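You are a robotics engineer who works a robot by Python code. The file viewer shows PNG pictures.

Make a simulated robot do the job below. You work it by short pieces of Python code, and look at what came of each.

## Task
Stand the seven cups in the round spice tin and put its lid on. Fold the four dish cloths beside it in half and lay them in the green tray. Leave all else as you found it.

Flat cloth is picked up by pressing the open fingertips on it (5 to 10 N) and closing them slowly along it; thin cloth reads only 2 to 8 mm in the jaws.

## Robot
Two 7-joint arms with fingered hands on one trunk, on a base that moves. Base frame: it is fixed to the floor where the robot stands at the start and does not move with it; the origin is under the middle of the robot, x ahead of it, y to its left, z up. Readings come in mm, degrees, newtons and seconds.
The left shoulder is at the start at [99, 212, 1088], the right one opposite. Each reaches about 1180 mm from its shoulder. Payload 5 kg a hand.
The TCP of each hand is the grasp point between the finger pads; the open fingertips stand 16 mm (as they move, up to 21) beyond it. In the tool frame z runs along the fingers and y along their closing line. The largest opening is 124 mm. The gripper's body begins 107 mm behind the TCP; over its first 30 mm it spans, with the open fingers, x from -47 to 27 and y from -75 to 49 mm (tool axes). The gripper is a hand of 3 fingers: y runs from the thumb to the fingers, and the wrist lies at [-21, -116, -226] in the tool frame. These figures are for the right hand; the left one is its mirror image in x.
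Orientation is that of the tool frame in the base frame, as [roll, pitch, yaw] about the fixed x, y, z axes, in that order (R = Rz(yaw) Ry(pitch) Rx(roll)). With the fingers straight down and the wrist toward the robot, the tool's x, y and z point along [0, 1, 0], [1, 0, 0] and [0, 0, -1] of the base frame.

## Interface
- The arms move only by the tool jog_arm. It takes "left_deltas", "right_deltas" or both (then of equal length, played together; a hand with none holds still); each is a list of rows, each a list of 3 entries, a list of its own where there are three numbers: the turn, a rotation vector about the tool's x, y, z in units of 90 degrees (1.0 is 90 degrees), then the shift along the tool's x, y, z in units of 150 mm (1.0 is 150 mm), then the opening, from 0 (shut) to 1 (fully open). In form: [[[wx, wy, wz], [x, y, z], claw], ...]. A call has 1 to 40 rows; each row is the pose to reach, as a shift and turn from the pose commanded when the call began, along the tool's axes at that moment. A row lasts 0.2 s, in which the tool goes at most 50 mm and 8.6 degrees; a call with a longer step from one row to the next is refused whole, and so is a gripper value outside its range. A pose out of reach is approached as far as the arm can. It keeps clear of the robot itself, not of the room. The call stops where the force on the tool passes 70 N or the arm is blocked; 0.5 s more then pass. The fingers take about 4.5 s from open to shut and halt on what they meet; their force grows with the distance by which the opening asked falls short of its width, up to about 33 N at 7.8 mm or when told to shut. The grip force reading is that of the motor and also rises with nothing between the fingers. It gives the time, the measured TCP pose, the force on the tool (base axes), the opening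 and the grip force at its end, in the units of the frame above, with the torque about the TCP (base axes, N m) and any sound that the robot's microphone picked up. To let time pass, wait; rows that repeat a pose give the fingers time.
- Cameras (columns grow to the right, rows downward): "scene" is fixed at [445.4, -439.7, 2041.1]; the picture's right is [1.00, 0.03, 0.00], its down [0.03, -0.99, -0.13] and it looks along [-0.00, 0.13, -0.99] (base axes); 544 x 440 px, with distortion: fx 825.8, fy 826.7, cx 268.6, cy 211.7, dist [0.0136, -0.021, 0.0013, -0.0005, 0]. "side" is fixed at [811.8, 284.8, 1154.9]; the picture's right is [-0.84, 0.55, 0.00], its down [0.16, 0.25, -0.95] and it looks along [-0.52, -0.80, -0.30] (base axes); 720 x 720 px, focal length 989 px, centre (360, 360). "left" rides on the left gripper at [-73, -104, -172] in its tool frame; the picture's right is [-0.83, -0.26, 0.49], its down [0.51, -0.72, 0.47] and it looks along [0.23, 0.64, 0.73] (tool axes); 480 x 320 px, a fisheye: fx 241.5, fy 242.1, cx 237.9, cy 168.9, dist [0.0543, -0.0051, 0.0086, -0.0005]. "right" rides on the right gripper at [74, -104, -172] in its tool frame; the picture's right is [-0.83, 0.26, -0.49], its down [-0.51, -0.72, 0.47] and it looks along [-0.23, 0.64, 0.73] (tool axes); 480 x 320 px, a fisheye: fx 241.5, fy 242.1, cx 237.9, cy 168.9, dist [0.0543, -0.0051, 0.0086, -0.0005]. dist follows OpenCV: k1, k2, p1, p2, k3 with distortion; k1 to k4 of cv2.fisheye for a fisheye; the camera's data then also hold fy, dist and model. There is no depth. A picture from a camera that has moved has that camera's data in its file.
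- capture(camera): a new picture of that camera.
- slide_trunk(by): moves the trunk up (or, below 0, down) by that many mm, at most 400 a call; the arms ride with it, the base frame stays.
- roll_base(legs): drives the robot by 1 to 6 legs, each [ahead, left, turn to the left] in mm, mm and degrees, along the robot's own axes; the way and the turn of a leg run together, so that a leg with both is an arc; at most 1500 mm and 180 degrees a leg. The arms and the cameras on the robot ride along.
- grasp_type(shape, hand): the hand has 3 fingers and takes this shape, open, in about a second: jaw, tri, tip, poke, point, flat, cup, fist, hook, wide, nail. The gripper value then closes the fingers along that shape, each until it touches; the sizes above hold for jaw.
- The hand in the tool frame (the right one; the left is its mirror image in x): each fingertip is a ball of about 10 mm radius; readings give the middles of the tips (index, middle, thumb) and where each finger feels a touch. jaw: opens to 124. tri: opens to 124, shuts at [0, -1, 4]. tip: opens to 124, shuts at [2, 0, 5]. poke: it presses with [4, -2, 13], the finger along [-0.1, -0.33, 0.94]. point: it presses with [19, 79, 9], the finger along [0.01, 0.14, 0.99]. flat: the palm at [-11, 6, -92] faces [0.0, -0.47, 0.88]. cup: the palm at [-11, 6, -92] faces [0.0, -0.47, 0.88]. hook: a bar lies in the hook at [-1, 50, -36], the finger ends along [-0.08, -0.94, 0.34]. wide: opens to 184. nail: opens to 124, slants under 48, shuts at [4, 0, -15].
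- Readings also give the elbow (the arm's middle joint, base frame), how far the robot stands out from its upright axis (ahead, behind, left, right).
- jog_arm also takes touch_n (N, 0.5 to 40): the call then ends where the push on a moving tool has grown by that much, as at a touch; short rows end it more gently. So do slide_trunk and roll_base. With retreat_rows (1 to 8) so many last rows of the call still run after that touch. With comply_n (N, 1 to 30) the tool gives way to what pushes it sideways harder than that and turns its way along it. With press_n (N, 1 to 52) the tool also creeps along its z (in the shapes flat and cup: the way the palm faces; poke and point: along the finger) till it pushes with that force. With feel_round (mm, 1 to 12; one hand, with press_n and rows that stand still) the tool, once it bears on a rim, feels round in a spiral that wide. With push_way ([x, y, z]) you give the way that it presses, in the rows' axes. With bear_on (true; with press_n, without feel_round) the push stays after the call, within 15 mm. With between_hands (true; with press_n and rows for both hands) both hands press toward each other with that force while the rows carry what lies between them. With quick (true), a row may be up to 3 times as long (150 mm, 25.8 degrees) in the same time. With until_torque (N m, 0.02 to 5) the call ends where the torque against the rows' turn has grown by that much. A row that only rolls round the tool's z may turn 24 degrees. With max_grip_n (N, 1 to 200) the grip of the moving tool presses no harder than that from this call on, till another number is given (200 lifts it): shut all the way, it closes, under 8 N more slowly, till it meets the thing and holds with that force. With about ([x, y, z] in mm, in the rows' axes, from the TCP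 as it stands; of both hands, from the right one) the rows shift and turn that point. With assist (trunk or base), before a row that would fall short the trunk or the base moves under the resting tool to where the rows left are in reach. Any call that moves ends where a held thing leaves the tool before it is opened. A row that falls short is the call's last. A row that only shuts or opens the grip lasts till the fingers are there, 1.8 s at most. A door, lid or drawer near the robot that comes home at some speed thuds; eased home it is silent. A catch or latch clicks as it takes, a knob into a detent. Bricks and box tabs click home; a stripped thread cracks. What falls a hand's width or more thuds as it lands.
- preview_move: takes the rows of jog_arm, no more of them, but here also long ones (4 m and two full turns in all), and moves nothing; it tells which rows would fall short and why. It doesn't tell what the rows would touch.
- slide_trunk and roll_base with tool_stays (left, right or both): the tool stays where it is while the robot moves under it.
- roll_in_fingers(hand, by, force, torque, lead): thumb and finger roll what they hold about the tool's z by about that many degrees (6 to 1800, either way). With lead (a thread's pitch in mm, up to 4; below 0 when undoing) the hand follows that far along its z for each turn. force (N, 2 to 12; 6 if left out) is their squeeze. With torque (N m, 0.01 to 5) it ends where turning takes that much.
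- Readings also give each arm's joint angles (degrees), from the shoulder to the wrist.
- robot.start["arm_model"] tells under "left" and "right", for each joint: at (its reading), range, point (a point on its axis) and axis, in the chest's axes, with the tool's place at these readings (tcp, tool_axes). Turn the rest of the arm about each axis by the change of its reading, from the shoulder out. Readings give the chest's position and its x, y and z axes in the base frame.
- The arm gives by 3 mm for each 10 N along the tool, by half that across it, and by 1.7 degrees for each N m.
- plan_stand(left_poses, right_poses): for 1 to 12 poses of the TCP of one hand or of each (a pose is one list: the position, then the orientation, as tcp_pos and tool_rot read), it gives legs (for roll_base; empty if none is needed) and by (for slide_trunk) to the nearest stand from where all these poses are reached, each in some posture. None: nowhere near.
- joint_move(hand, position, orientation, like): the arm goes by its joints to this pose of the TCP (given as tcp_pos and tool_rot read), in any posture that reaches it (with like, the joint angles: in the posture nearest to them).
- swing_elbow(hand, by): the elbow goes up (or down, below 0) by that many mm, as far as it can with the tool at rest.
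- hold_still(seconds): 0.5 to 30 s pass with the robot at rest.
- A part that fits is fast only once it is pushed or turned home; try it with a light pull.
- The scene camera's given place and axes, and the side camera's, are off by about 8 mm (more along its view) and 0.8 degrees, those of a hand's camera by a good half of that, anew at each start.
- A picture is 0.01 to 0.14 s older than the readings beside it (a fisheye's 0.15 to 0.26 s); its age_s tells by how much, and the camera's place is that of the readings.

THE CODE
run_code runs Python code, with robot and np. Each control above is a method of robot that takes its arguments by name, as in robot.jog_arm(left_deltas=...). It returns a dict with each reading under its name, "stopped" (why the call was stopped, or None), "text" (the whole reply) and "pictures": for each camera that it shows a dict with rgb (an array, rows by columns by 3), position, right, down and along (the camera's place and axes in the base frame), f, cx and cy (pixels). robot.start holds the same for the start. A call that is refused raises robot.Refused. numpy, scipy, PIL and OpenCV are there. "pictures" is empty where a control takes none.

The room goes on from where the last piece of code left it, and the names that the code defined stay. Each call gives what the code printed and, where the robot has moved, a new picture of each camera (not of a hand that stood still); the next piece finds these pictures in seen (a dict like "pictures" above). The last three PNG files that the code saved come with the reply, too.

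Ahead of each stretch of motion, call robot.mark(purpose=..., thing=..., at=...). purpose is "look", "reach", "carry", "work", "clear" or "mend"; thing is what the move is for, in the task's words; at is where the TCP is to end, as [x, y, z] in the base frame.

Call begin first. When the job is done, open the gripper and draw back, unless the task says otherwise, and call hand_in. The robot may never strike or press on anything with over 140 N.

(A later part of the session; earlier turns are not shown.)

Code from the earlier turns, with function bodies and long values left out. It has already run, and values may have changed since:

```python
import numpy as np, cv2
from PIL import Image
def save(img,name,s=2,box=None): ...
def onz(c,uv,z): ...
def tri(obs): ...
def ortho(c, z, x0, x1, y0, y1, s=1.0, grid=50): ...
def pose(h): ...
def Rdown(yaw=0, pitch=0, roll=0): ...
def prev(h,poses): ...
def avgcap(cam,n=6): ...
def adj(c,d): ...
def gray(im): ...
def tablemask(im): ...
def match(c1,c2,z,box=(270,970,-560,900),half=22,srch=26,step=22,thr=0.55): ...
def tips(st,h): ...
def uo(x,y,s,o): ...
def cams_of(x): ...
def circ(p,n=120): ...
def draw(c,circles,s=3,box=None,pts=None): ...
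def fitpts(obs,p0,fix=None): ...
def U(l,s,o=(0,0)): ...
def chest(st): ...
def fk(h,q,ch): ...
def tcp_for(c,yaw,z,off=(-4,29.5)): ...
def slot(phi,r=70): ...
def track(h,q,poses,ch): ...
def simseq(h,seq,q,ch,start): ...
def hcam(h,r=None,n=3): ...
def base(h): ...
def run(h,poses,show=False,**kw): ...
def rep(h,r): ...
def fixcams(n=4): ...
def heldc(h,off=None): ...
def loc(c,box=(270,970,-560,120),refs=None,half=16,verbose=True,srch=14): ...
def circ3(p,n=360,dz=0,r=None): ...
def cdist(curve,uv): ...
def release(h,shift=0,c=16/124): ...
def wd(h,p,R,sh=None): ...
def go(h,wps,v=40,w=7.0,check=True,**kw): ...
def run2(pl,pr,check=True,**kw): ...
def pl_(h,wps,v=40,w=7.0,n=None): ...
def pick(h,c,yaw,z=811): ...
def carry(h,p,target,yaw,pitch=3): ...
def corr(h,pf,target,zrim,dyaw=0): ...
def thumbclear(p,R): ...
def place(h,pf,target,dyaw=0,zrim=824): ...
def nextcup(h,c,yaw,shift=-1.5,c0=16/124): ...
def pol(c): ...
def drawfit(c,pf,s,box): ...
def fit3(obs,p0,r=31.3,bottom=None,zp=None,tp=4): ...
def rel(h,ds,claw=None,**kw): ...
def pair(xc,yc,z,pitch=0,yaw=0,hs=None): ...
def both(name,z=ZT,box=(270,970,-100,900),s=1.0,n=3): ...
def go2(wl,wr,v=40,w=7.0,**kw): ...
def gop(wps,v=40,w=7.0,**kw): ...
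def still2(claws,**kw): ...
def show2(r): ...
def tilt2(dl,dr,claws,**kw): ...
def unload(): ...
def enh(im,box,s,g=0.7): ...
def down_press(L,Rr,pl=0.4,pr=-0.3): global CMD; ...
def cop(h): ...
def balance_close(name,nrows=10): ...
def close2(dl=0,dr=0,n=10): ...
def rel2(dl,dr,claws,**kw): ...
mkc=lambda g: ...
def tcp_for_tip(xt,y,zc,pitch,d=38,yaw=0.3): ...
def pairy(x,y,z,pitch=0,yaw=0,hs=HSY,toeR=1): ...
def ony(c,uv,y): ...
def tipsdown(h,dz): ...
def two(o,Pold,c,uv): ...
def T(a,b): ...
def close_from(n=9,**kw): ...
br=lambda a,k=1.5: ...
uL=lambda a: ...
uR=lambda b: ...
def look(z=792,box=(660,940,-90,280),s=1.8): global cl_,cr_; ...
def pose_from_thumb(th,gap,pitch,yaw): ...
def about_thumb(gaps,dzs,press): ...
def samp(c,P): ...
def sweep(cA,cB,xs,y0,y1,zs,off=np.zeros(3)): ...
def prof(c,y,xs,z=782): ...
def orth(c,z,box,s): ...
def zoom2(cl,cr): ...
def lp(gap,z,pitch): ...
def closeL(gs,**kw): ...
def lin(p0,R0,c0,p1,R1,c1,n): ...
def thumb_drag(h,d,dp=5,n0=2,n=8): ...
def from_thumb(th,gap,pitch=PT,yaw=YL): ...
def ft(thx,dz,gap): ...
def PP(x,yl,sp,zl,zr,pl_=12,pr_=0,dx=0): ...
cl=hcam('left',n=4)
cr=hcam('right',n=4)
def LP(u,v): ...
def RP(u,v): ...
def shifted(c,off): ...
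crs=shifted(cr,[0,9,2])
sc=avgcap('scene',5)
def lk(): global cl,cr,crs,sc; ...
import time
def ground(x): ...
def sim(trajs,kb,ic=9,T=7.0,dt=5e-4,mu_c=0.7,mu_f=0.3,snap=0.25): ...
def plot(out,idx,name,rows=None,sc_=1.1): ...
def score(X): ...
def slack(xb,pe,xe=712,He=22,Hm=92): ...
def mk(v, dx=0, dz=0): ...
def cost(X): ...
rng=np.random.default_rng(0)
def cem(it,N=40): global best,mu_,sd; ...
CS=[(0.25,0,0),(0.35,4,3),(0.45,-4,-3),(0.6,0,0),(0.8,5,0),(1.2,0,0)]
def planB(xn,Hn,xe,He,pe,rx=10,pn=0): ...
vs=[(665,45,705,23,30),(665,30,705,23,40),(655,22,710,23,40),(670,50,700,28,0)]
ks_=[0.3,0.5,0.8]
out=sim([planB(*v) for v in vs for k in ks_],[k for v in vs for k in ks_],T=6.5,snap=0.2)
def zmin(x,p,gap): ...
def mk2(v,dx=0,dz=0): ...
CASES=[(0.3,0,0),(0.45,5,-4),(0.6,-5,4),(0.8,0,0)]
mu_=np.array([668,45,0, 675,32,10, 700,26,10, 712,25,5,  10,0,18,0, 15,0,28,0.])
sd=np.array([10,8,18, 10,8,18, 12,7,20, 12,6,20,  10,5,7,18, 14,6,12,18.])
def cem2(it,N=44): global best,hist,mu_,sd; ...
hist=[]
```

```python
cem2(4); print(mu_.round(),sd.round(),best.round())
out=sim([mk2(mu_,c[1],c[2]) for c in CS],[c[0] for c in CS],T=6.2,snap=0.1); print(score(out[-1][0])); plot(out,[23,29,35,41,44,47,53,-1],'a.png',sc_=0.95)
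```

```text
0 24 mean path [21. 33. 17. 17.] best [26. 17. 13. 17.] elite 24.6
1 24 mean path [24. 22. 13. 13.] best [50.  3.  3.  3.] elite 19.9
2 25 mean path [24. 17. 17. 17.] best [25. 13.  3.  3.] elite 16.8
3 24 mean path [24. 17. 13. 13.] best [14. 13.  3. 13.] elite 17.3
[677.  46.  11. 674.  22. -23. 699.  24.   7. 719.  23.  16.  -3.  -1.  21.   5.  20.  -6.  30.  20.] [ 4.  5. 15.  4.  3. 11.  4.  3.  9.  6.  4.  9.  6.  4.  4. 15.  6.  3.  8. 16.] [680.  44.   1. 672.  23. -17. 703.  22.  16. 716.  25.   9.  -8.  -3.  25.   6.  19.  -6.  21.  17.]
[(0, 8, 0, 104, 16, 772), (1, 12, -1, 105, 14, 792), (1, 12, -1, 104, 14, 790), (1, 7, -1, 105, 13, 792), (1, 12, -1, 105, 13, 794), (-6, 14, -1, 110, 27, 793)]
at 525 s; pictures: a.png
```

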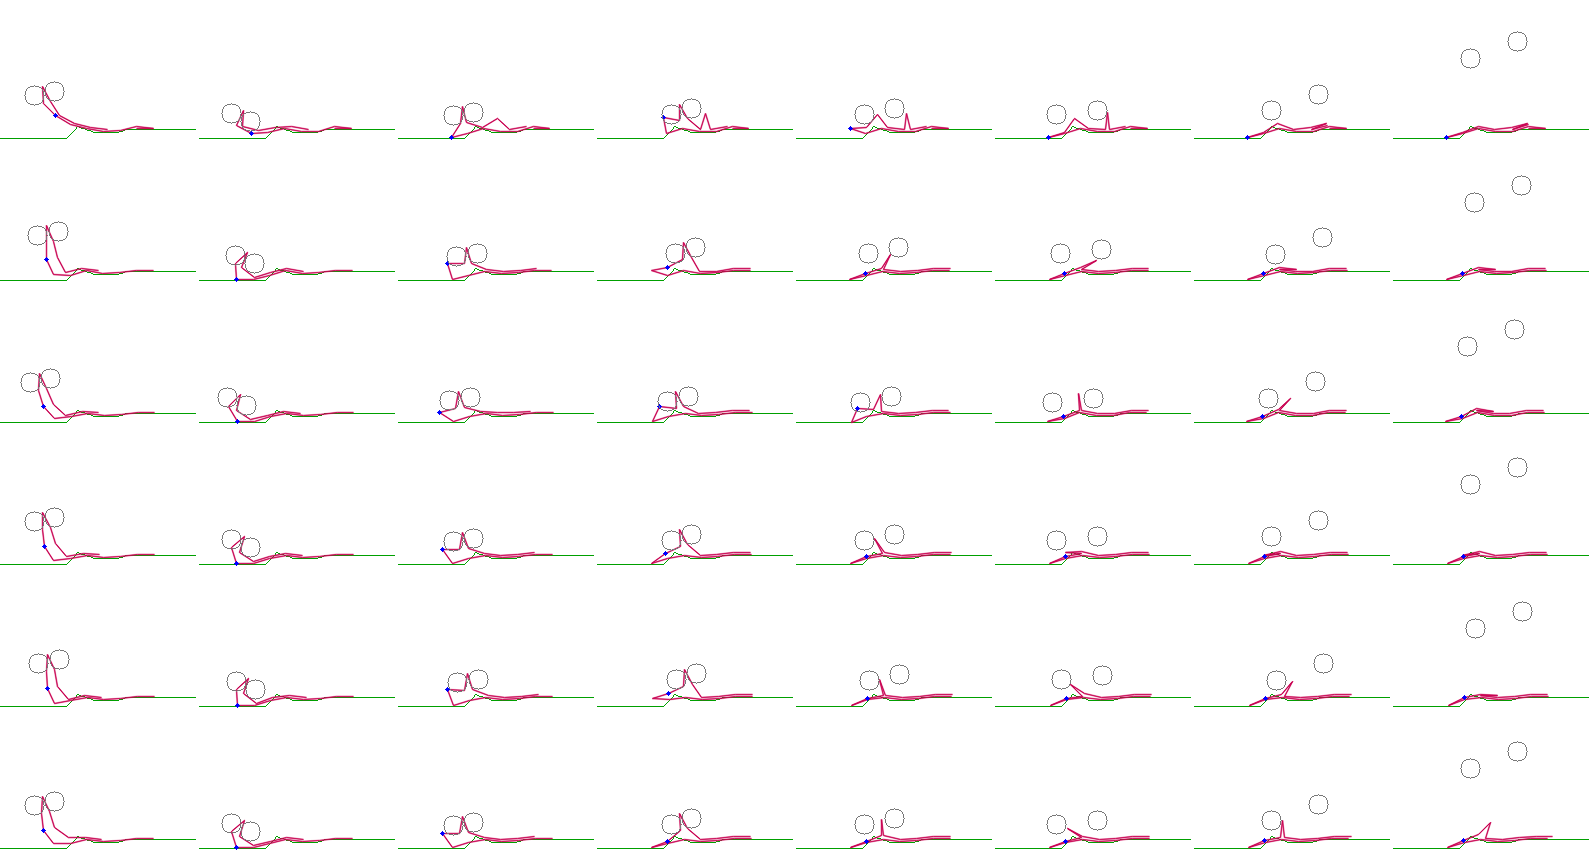

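```python
import inspect
lk()
sd=avgcap('side',2); Image.fromarray(sd['rgb'].astype(np.uint8)).save('sd.png')
print(pose('left'),pose('right'))
```

```text
(array([795.8, 200. , 977.6]), Rotation.from_matrix(array([[ 0.1,  1. ,  0.1],
                            [ 1. , -0.1, -0. ],
                            [ 0. ,  0.1, -1. ]]))) (array([802.7,  30.1, 975.2]), Rotation.from_matrix(array([[-0.1,  0.9,  0.4],
                            [ 1. ,  0.1,  0. ],
                            [-0. ,  0.4, -0.9]])))
at 525 s; pictures: l.png, s.png, sd.png
```

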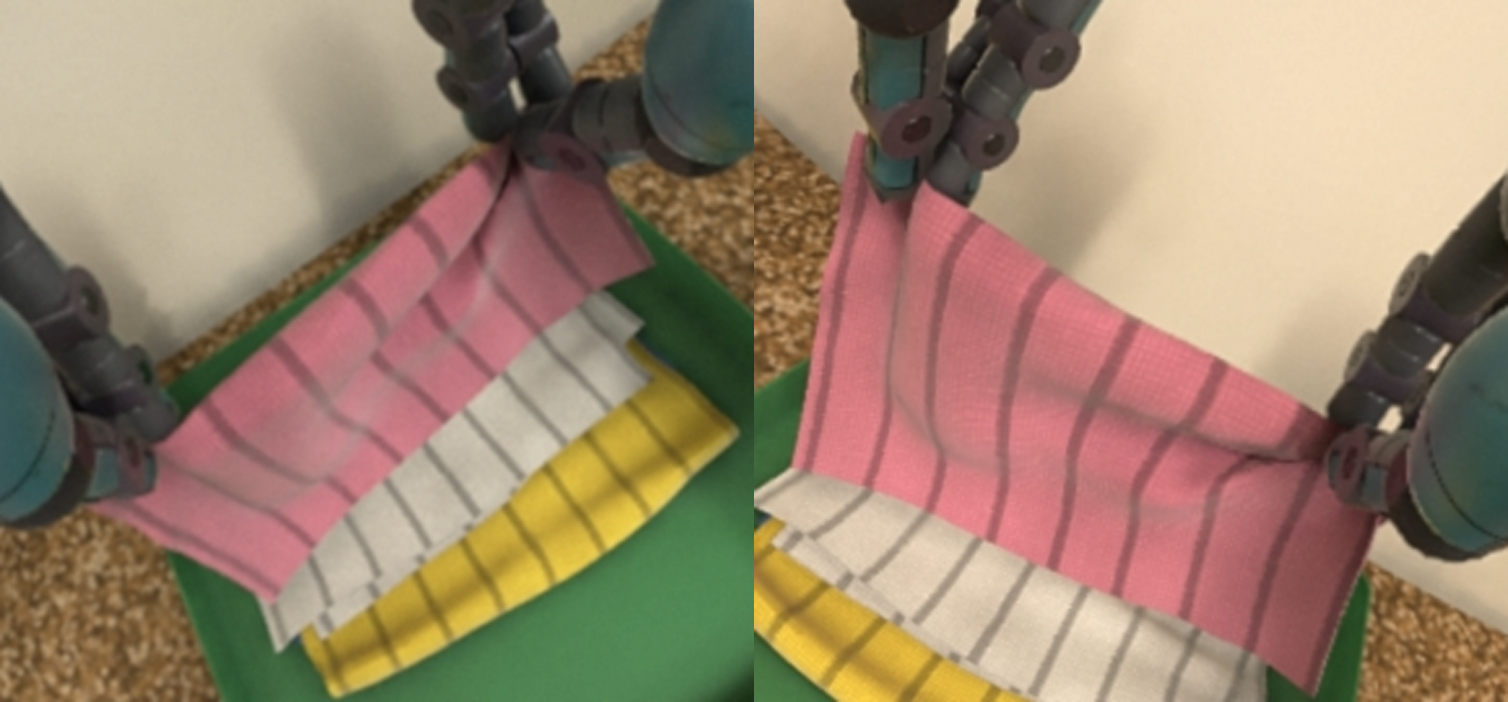

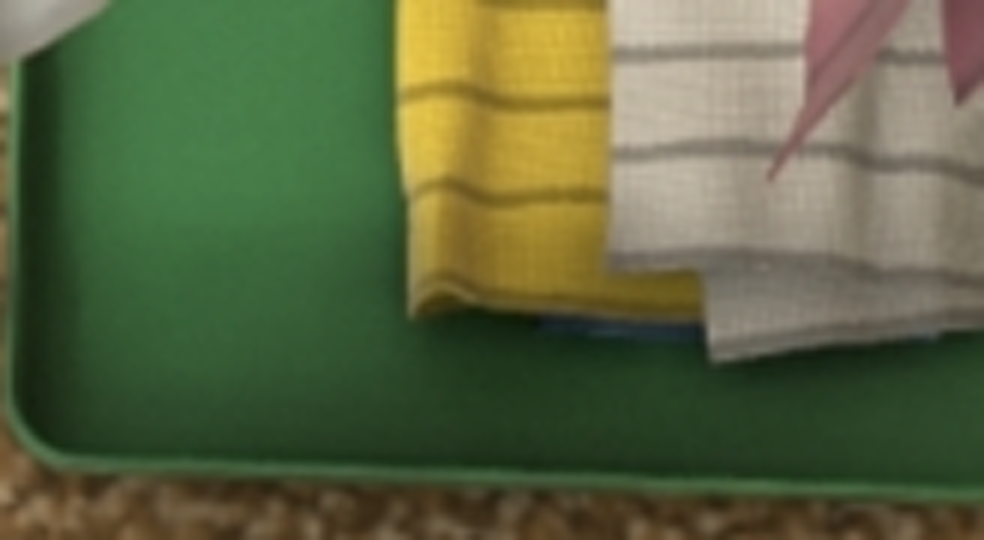

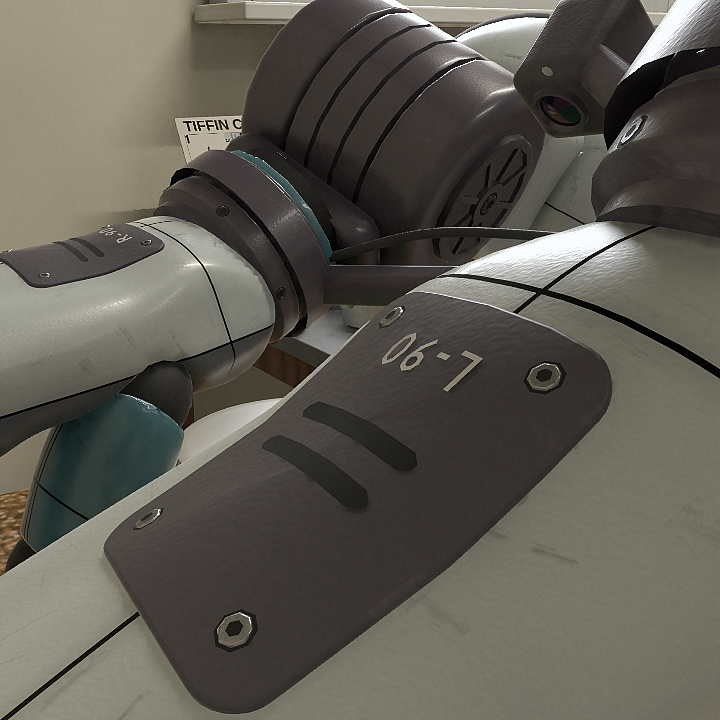

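```python
robot.mark(purpose='carry',thing='pink dish cloth into the green tray',at=[715,200,807])
wl=[((810,200,955),Rdown(-5,6),0),((778,199.5,940),Rdown(-5,8),0)]
wr=[((818,31,940),Rdown(5.5,24),0),((803,34,906),Rdown(5.5,22),0)]
r=go2(wl,wr,v=16,w=5)
lk()
```

```text
left t 526.4 stop None pos [778.6, 198.7, 940.3] rot [172.0, -0.2, 85.3] F [0.2, -0.6, 0.0] gap 0.0 grip 18.4 tips [[-11.5, 2.0, 4.7], [15.2, 4.7, 5.7], [2.4, -9.7, 4.1]] elbow [451.0, 634.0, 1143.1]
right pos [802.5, 33.7, 906.4] rot [157.9, 0.1, 95.8] F [0.1, 1.3, -0.4] gap 0.0 grip 20.3 tips [[8.8, 11.1, 4.0], [-14.5, 5.5, 4.7], [1.8, -5.5, 1.6]] elbow [197.9, -158.0, 1046.1]
at 527 s; pictures: scene, right, left, side, l.png, s.png
```

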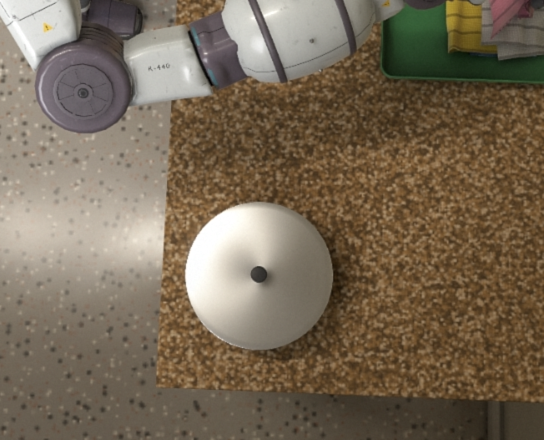

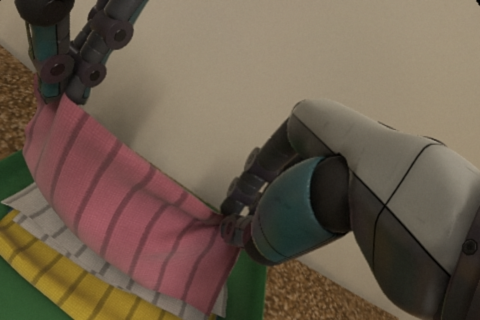

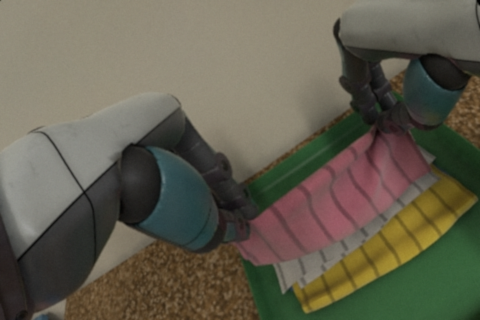

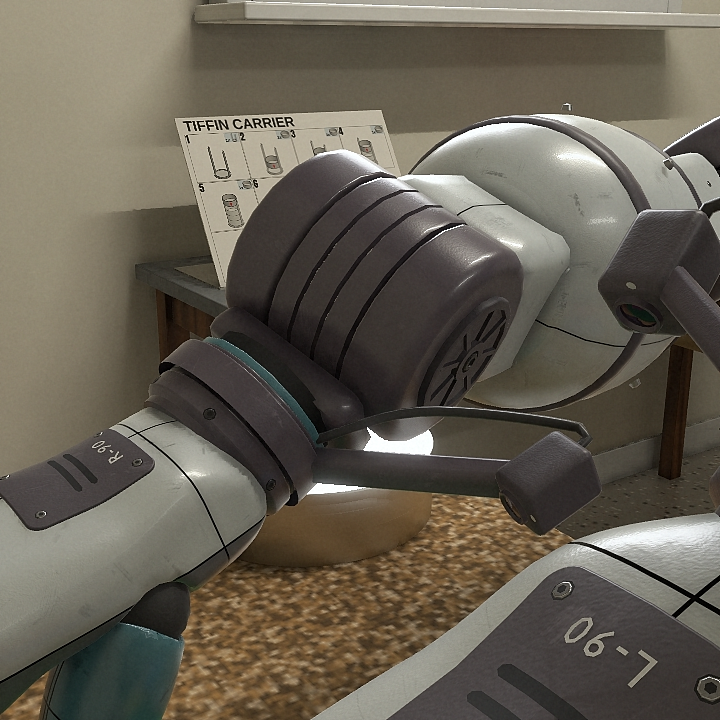

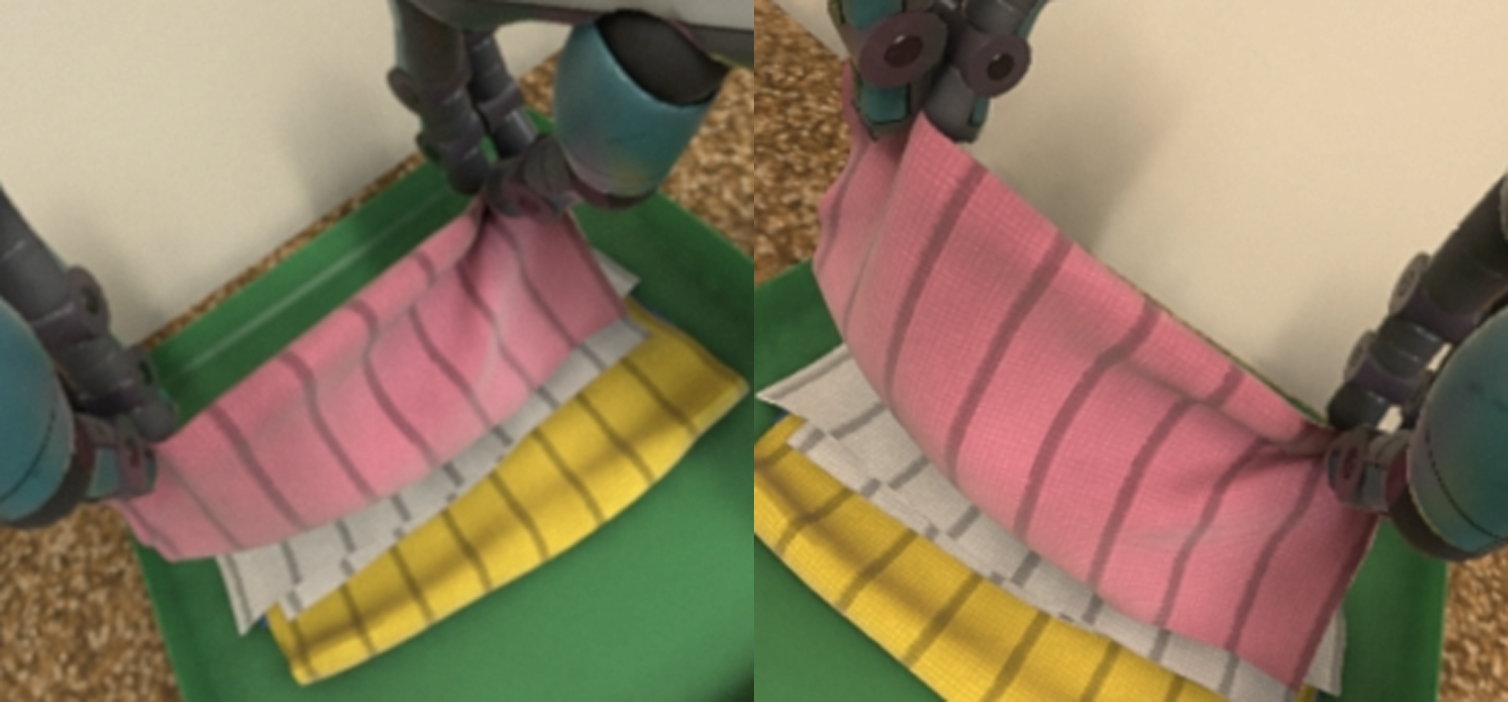

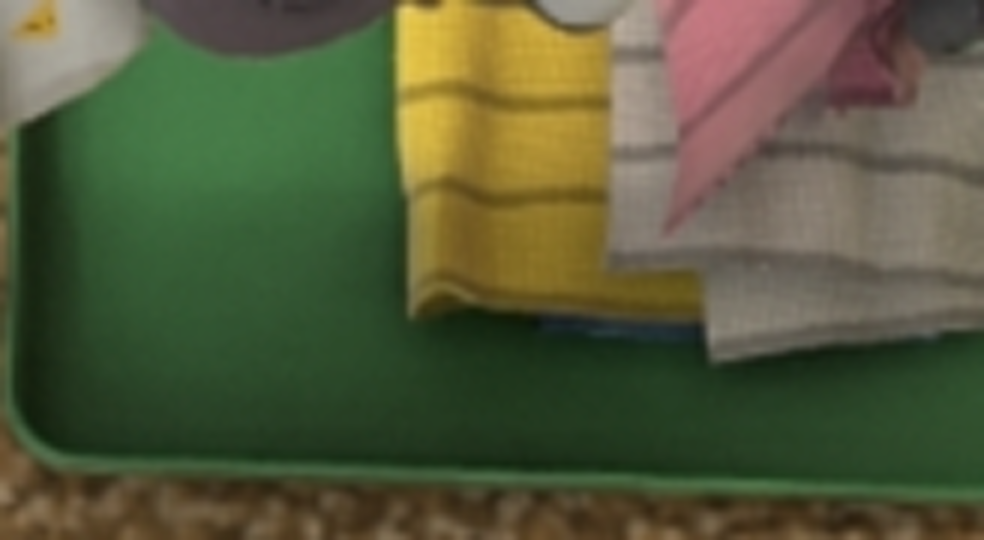

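```python
print(tri([(cl,LP(628,314)),(crs,RP(1297,697))]))
print('stripe2 end',tri([(cl,LP(585,344)),(crs,RP(1228,660))]))
print('stripe3 end',tri([(cl,LP(540,380)),(crs,RP(1162,626))]))
print('stripe4',tri([(cl,LP(488,422)),(crs,RP(1096,590))]))
print('stripe5',tri([(cl,LP(434,462)),(crs,RP(1022,535))]))
print('stripe6',tri([(cl,LP(372,498)),(crs,RP(950,475))]))
print('stripe7',tri([(cl,LP(303,528)),(crs,RP(888,395))]))
save(br(cl['rgb'],1.6),'a.png',5,(220,170,400,320))
save(br(cr['rgb'],1.6),'b.png',4,(0,80,260,320))
```

```text
(array([782.5, -26.7, 773.1]), [[-0.0, 0.1], [0.1, -0.0]])
stripe2 end (array([775.5,  13. , 791.1]), [[-0.1, 1.7], [1.9, -0.8]])
stripe3 end (array([774.2,  43.7, 792.4]), [[-0.0, 1.9], [2.0, -0.9]])
stripe4 (array([779.1,  73.7, 779.4]), [[-0.0, 0.8], [0.9, -0.4]])
stripe5 (array([770.8, 109.5, 797.9]), [[0.0, 0.5], [0.5, -0.2]])
stripe6 (array([768.9, 143.5, 806.8]), [[0.0, 0.7], [0.8, -0.3]])
stripe7 (array([766.7, 175.5, 826.3]), [[-0.0, -0.0], [-0.0, 0.0]])
at 527 s; pictures: a.png, b.png
```

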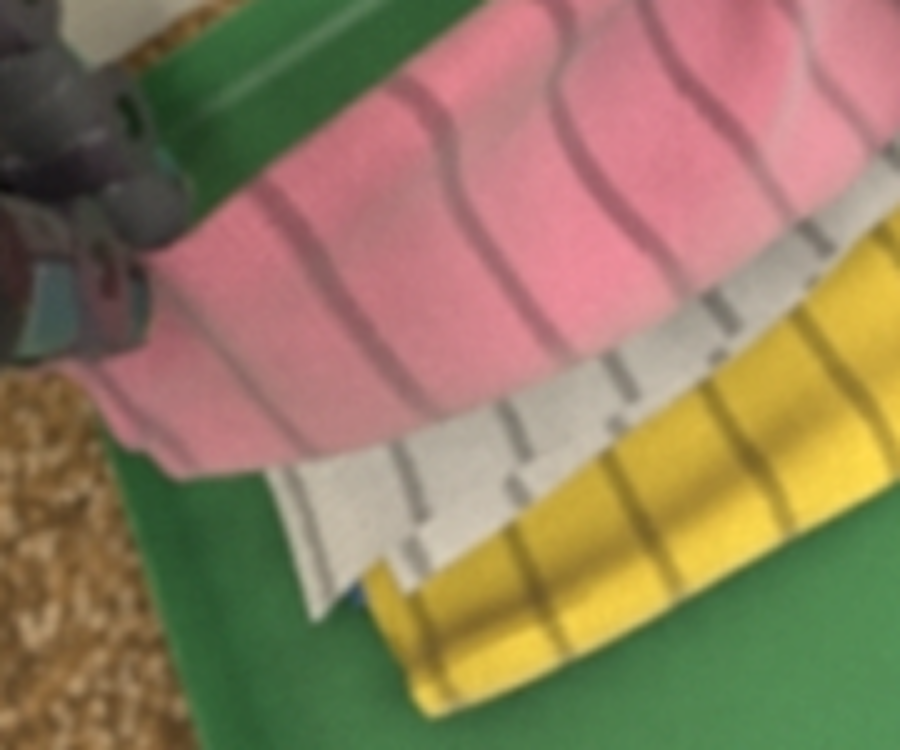

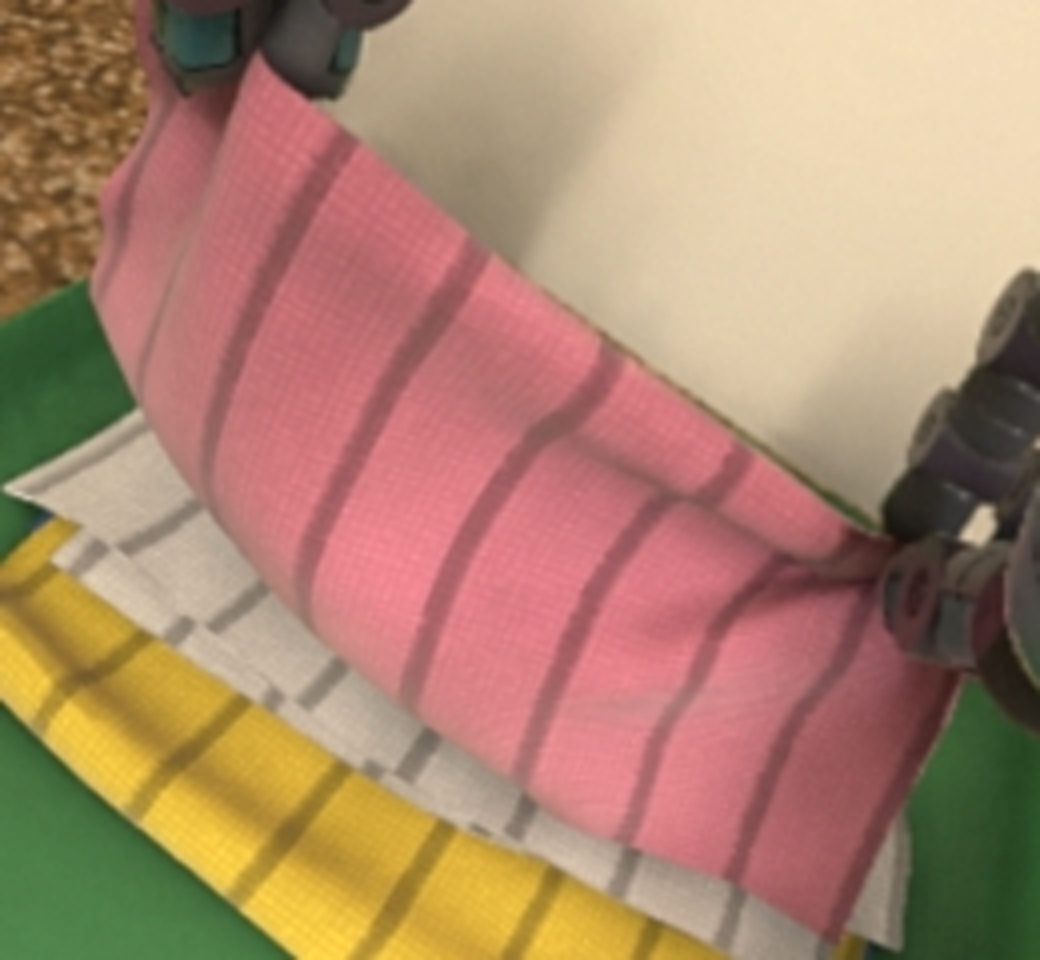

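```python
wl=[((752,200,912),Rdown(-5,9),0),((716,200,874),Rdown(-5,10),0)]
wr=[((768,32,897),Rdown(5.5,22),0),((722,31,876),Rdown(5.5,24),0)]
r=go2(wl,wr,v=18,w=5)
lk()
```

```text
left t 528.8 stop None pos [715.6, 199.9, 873.5] rot [169.7, -0.3, 85.4] F [0.3, -0.3, -0.4] gap 0.0 grip 17.8 tips [[-11.5, 2.0, 4.7], [15.2, 4.7, 5.7], [2.4, -9.7, 4.1]] elbow [427.0, 654.0, 1098.9]
right pos [721.4, 30.6, 876.0] rot [155.9, 0.1, 95.5] F [0.4, 0.4, -0.8] gap 0.0 grip 20.4 tips [[7.7, 10.9, 5.7], [-14.5, 5.5, 4.7], [1.8, -5.5, 1.6]] elbow [118.8, -183.0, 1036.1]
at 529 s; pictures: scene, right, left, side, l.png, s.png
```

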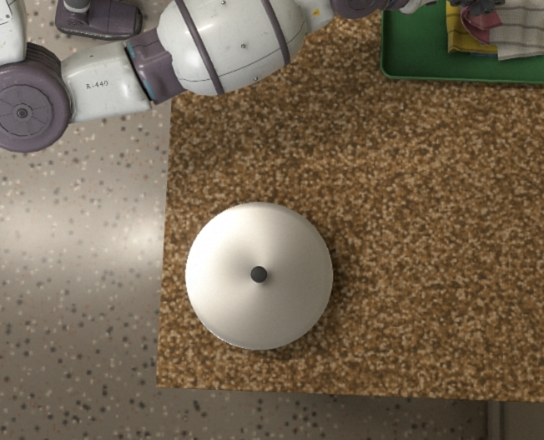

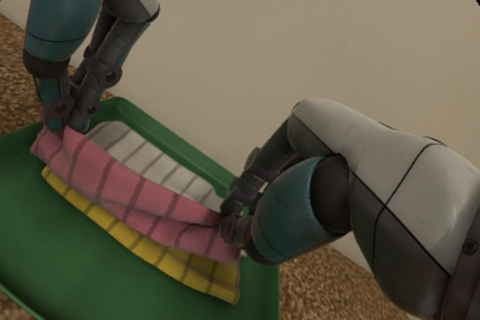

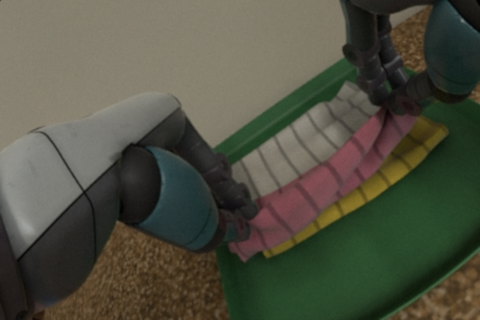

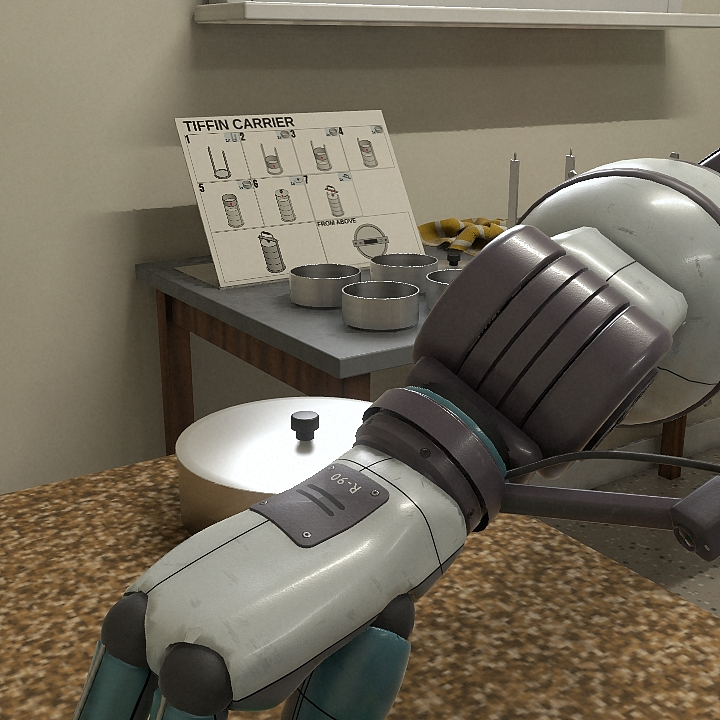

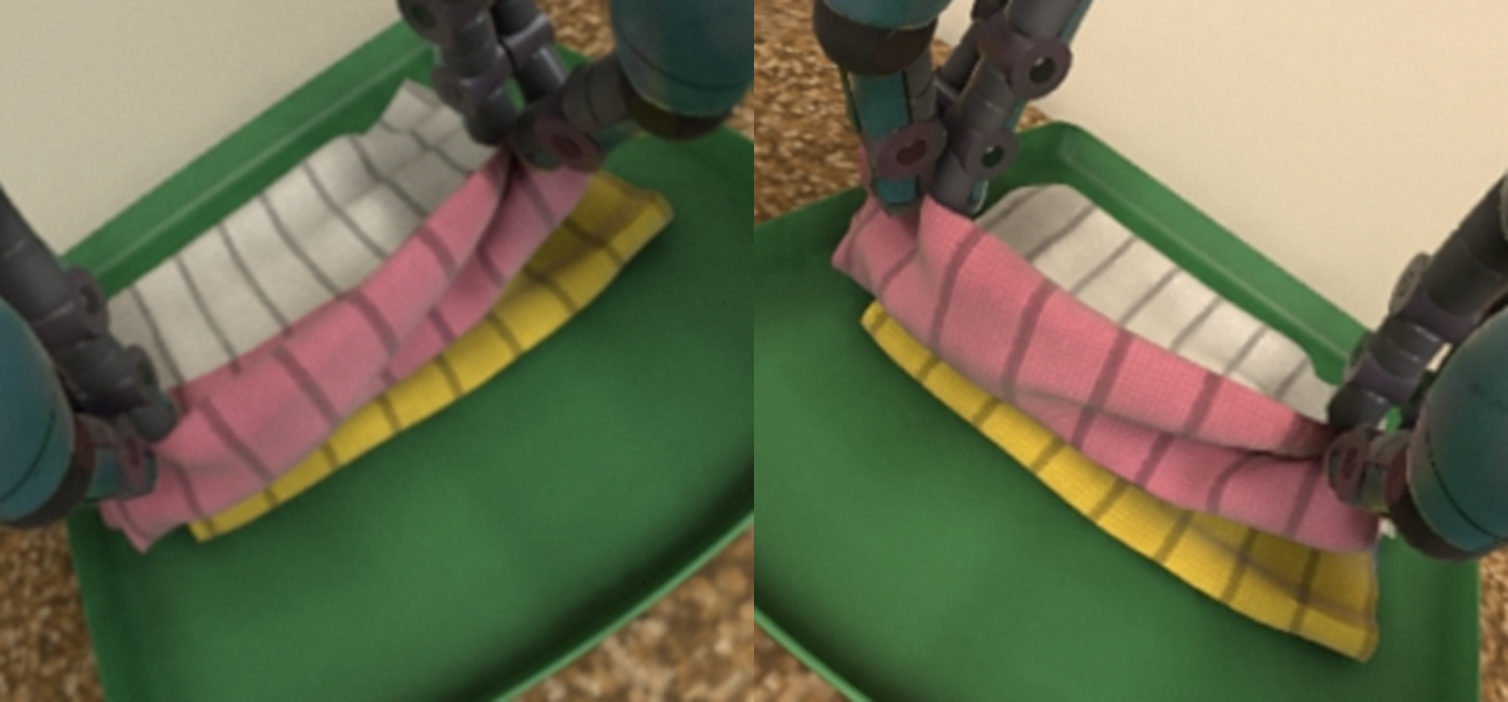

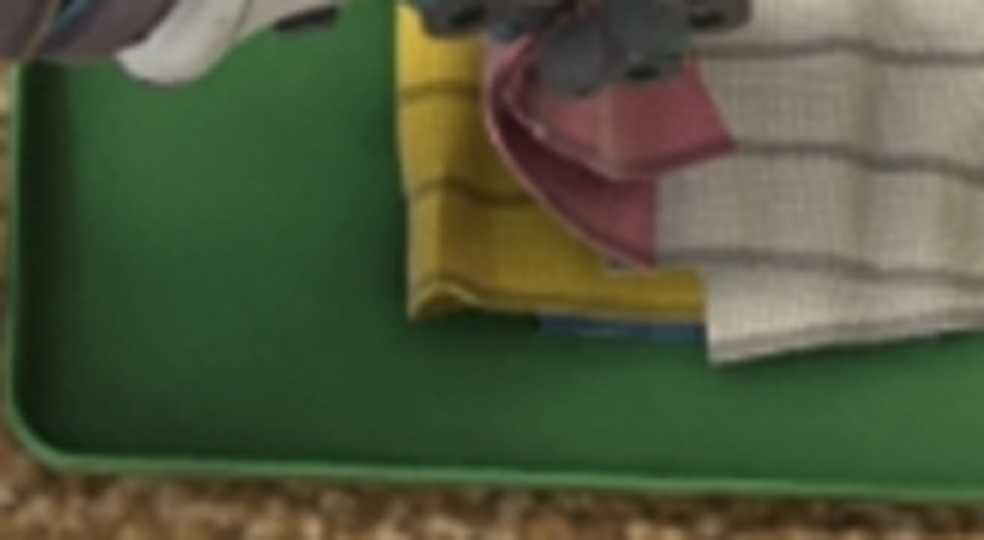

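```python
def SP(u,v): return (380+(u+.5)/6-.5,(v+.5)/6-.5)
print('bottom right corner',onz(sc,SP(657,266),792),'top right corner',onz(sc,SP(735,148),795),'white corner',onz(sc,SP(610,268),790),'yellow fold',onz(sc,SP(408,315),788))
for uv in [(180,386),(235,368),(287,333),(345,296)]: print(uv,onz(cl,LP(*uv),792))
print('yellow corner in cl',onz(cl,LP(672,210),788),onz(cl,LP(197,540),788))
print('left side edge pts',tri([(cl,LP(143,550)),(crs,RP(835,262))]))
save(br(cl['rgb'],1.6),'a.png',6,(210,150,370,290))
```

```text
bottom right corner [777.5   0.3 792. ] top right corner [797.2  31.9 795. ] white corner [765.7   0.1 790. ] yellow fold [713.4 -13.6 788. ]
(180, 386) [792.3 193.7 792. ]
(235, 368) [782.3 165.4 792. ]
(287, 333) [782.5 135.6 792. ]
(345, 296) [781.1 103.  792. ]
yellow corner in cl [713.2 -37.7 788. ] [714.9 215.1 788. ]
left side edge pts (array([719.2, 235.6, 797.8]), [[0.1, -1.1], [-1.1, 0.3]])
at 529 s; pictures: a.png
```

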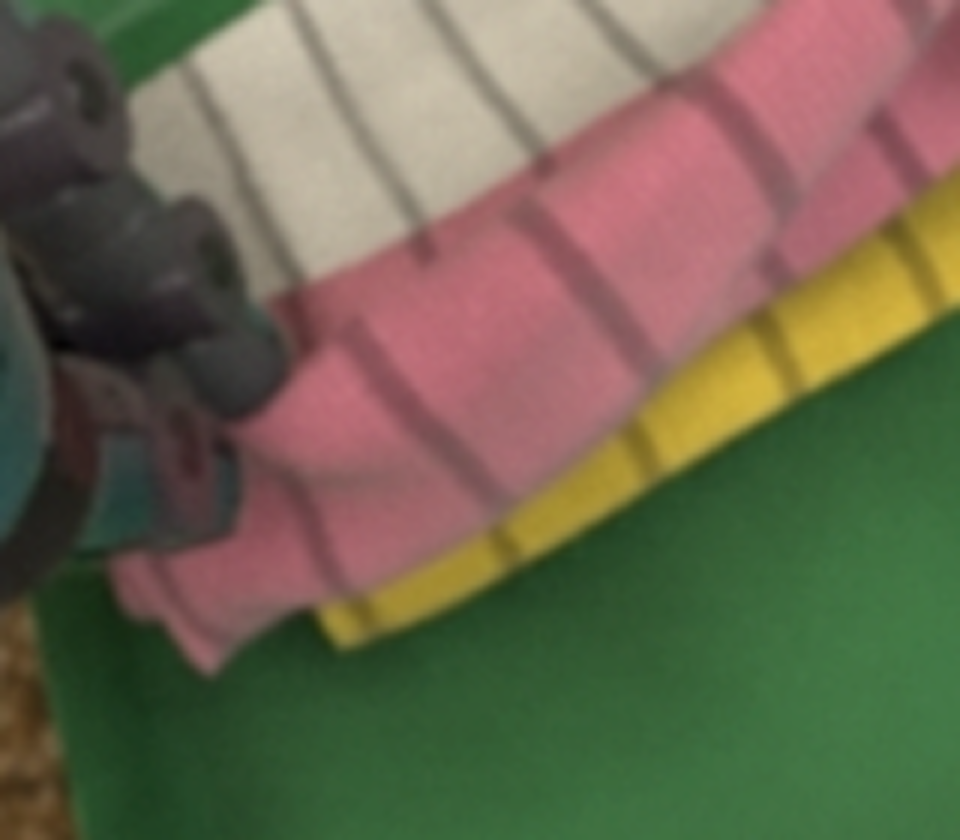

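```python
wl=[((676,200,829),Rdown(-5,3),0),((671,200,808),Rdown(-5,-18),0)]
wr=[((686,30.5,842),Rdown(5.5,25),0),((671,30.5,813),Rdown(5.5,26),0)]
r=go2(wl,wr,v=18,w=6)
lk()
```

```text
left t 531.2 stop None pos [671.5, 199.7, 808.3] rot [-162.0, -0.1, 85.1] F [0.3, 0.2, 0.7] gap 0.0 grip 17.9 tips [[-11.2, 2.8, 4.8], [14.9, 6.4, 5.1], [2.1, -8.7, 3.1]] elbow [424.9, 614.1, 1088.9]
right pos [670.2, 30.6, 813.3] rot [154.3, 0.3, 95.4] F [0.4, 0.8, -0.2] gap 0.0 grip 20.6 tips [[7.7, 10.9, 5.7], [-14.5, 5.5, 4.7], [1.8, -5.5, 1.6]] elbow [61.0, -170.9, 1008.2]
at 531 s; pictures: scene, right, left, side, l.png, s.png
```

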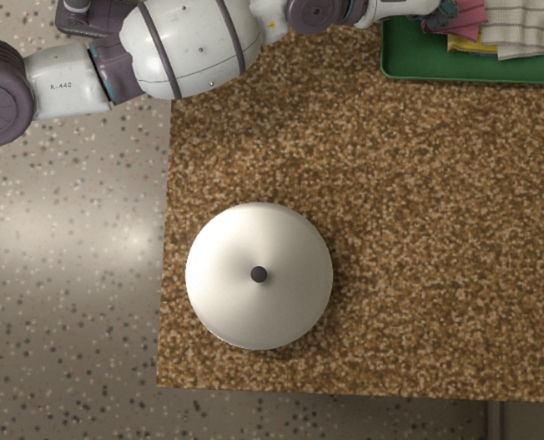

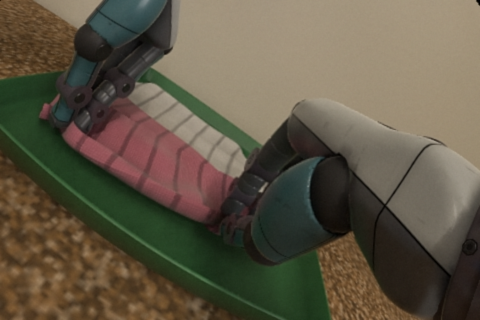

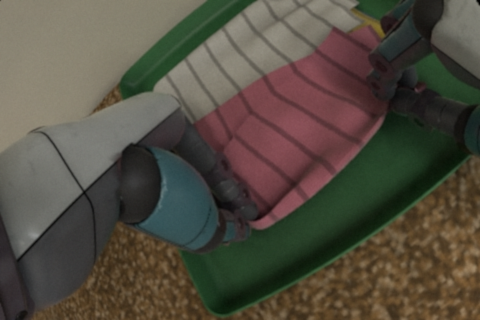

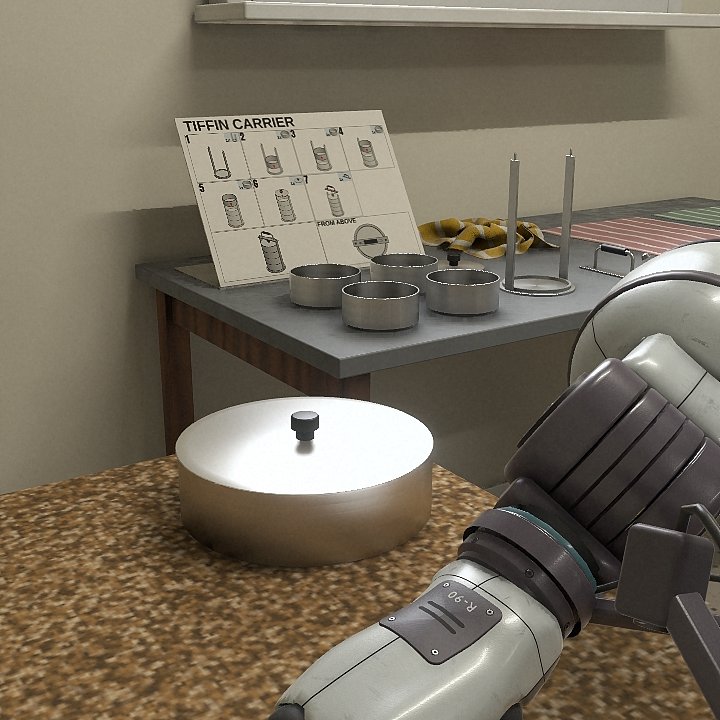

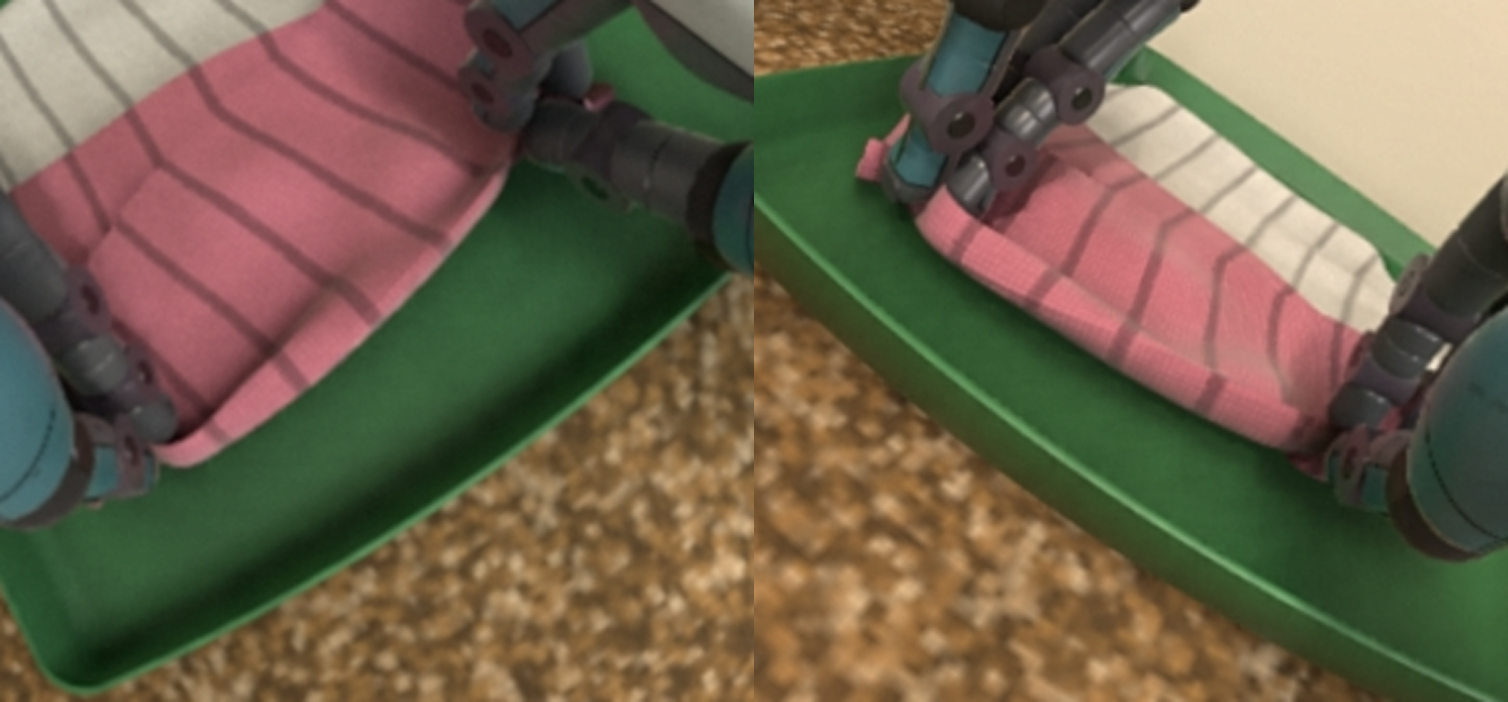

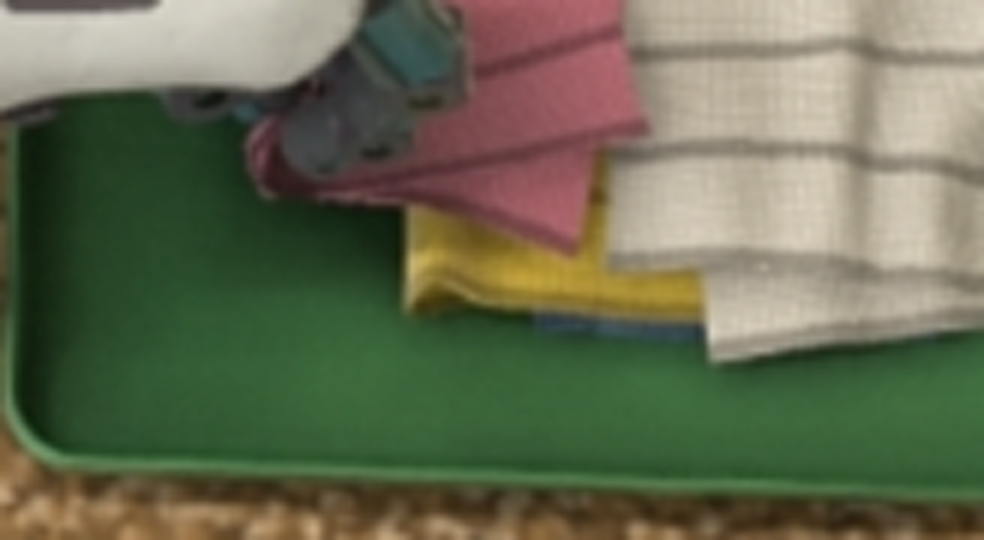

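```python
Image.fromarray(np.concatenate([ortho(cl,792,620,860,-60,270,2.3,50),ortho(crs,792,620,860,-60,270,2.3,50)],1)).save('b.png')
save(br(cl['rgb'],1.7),'a.png',4.5,(170,0,430,250))
save(br(cr['rgb'],1.7),'c.png',5,(30,80,260,250))
```

```text
at 531 s; pictures: b.png, a.png, c.png
```

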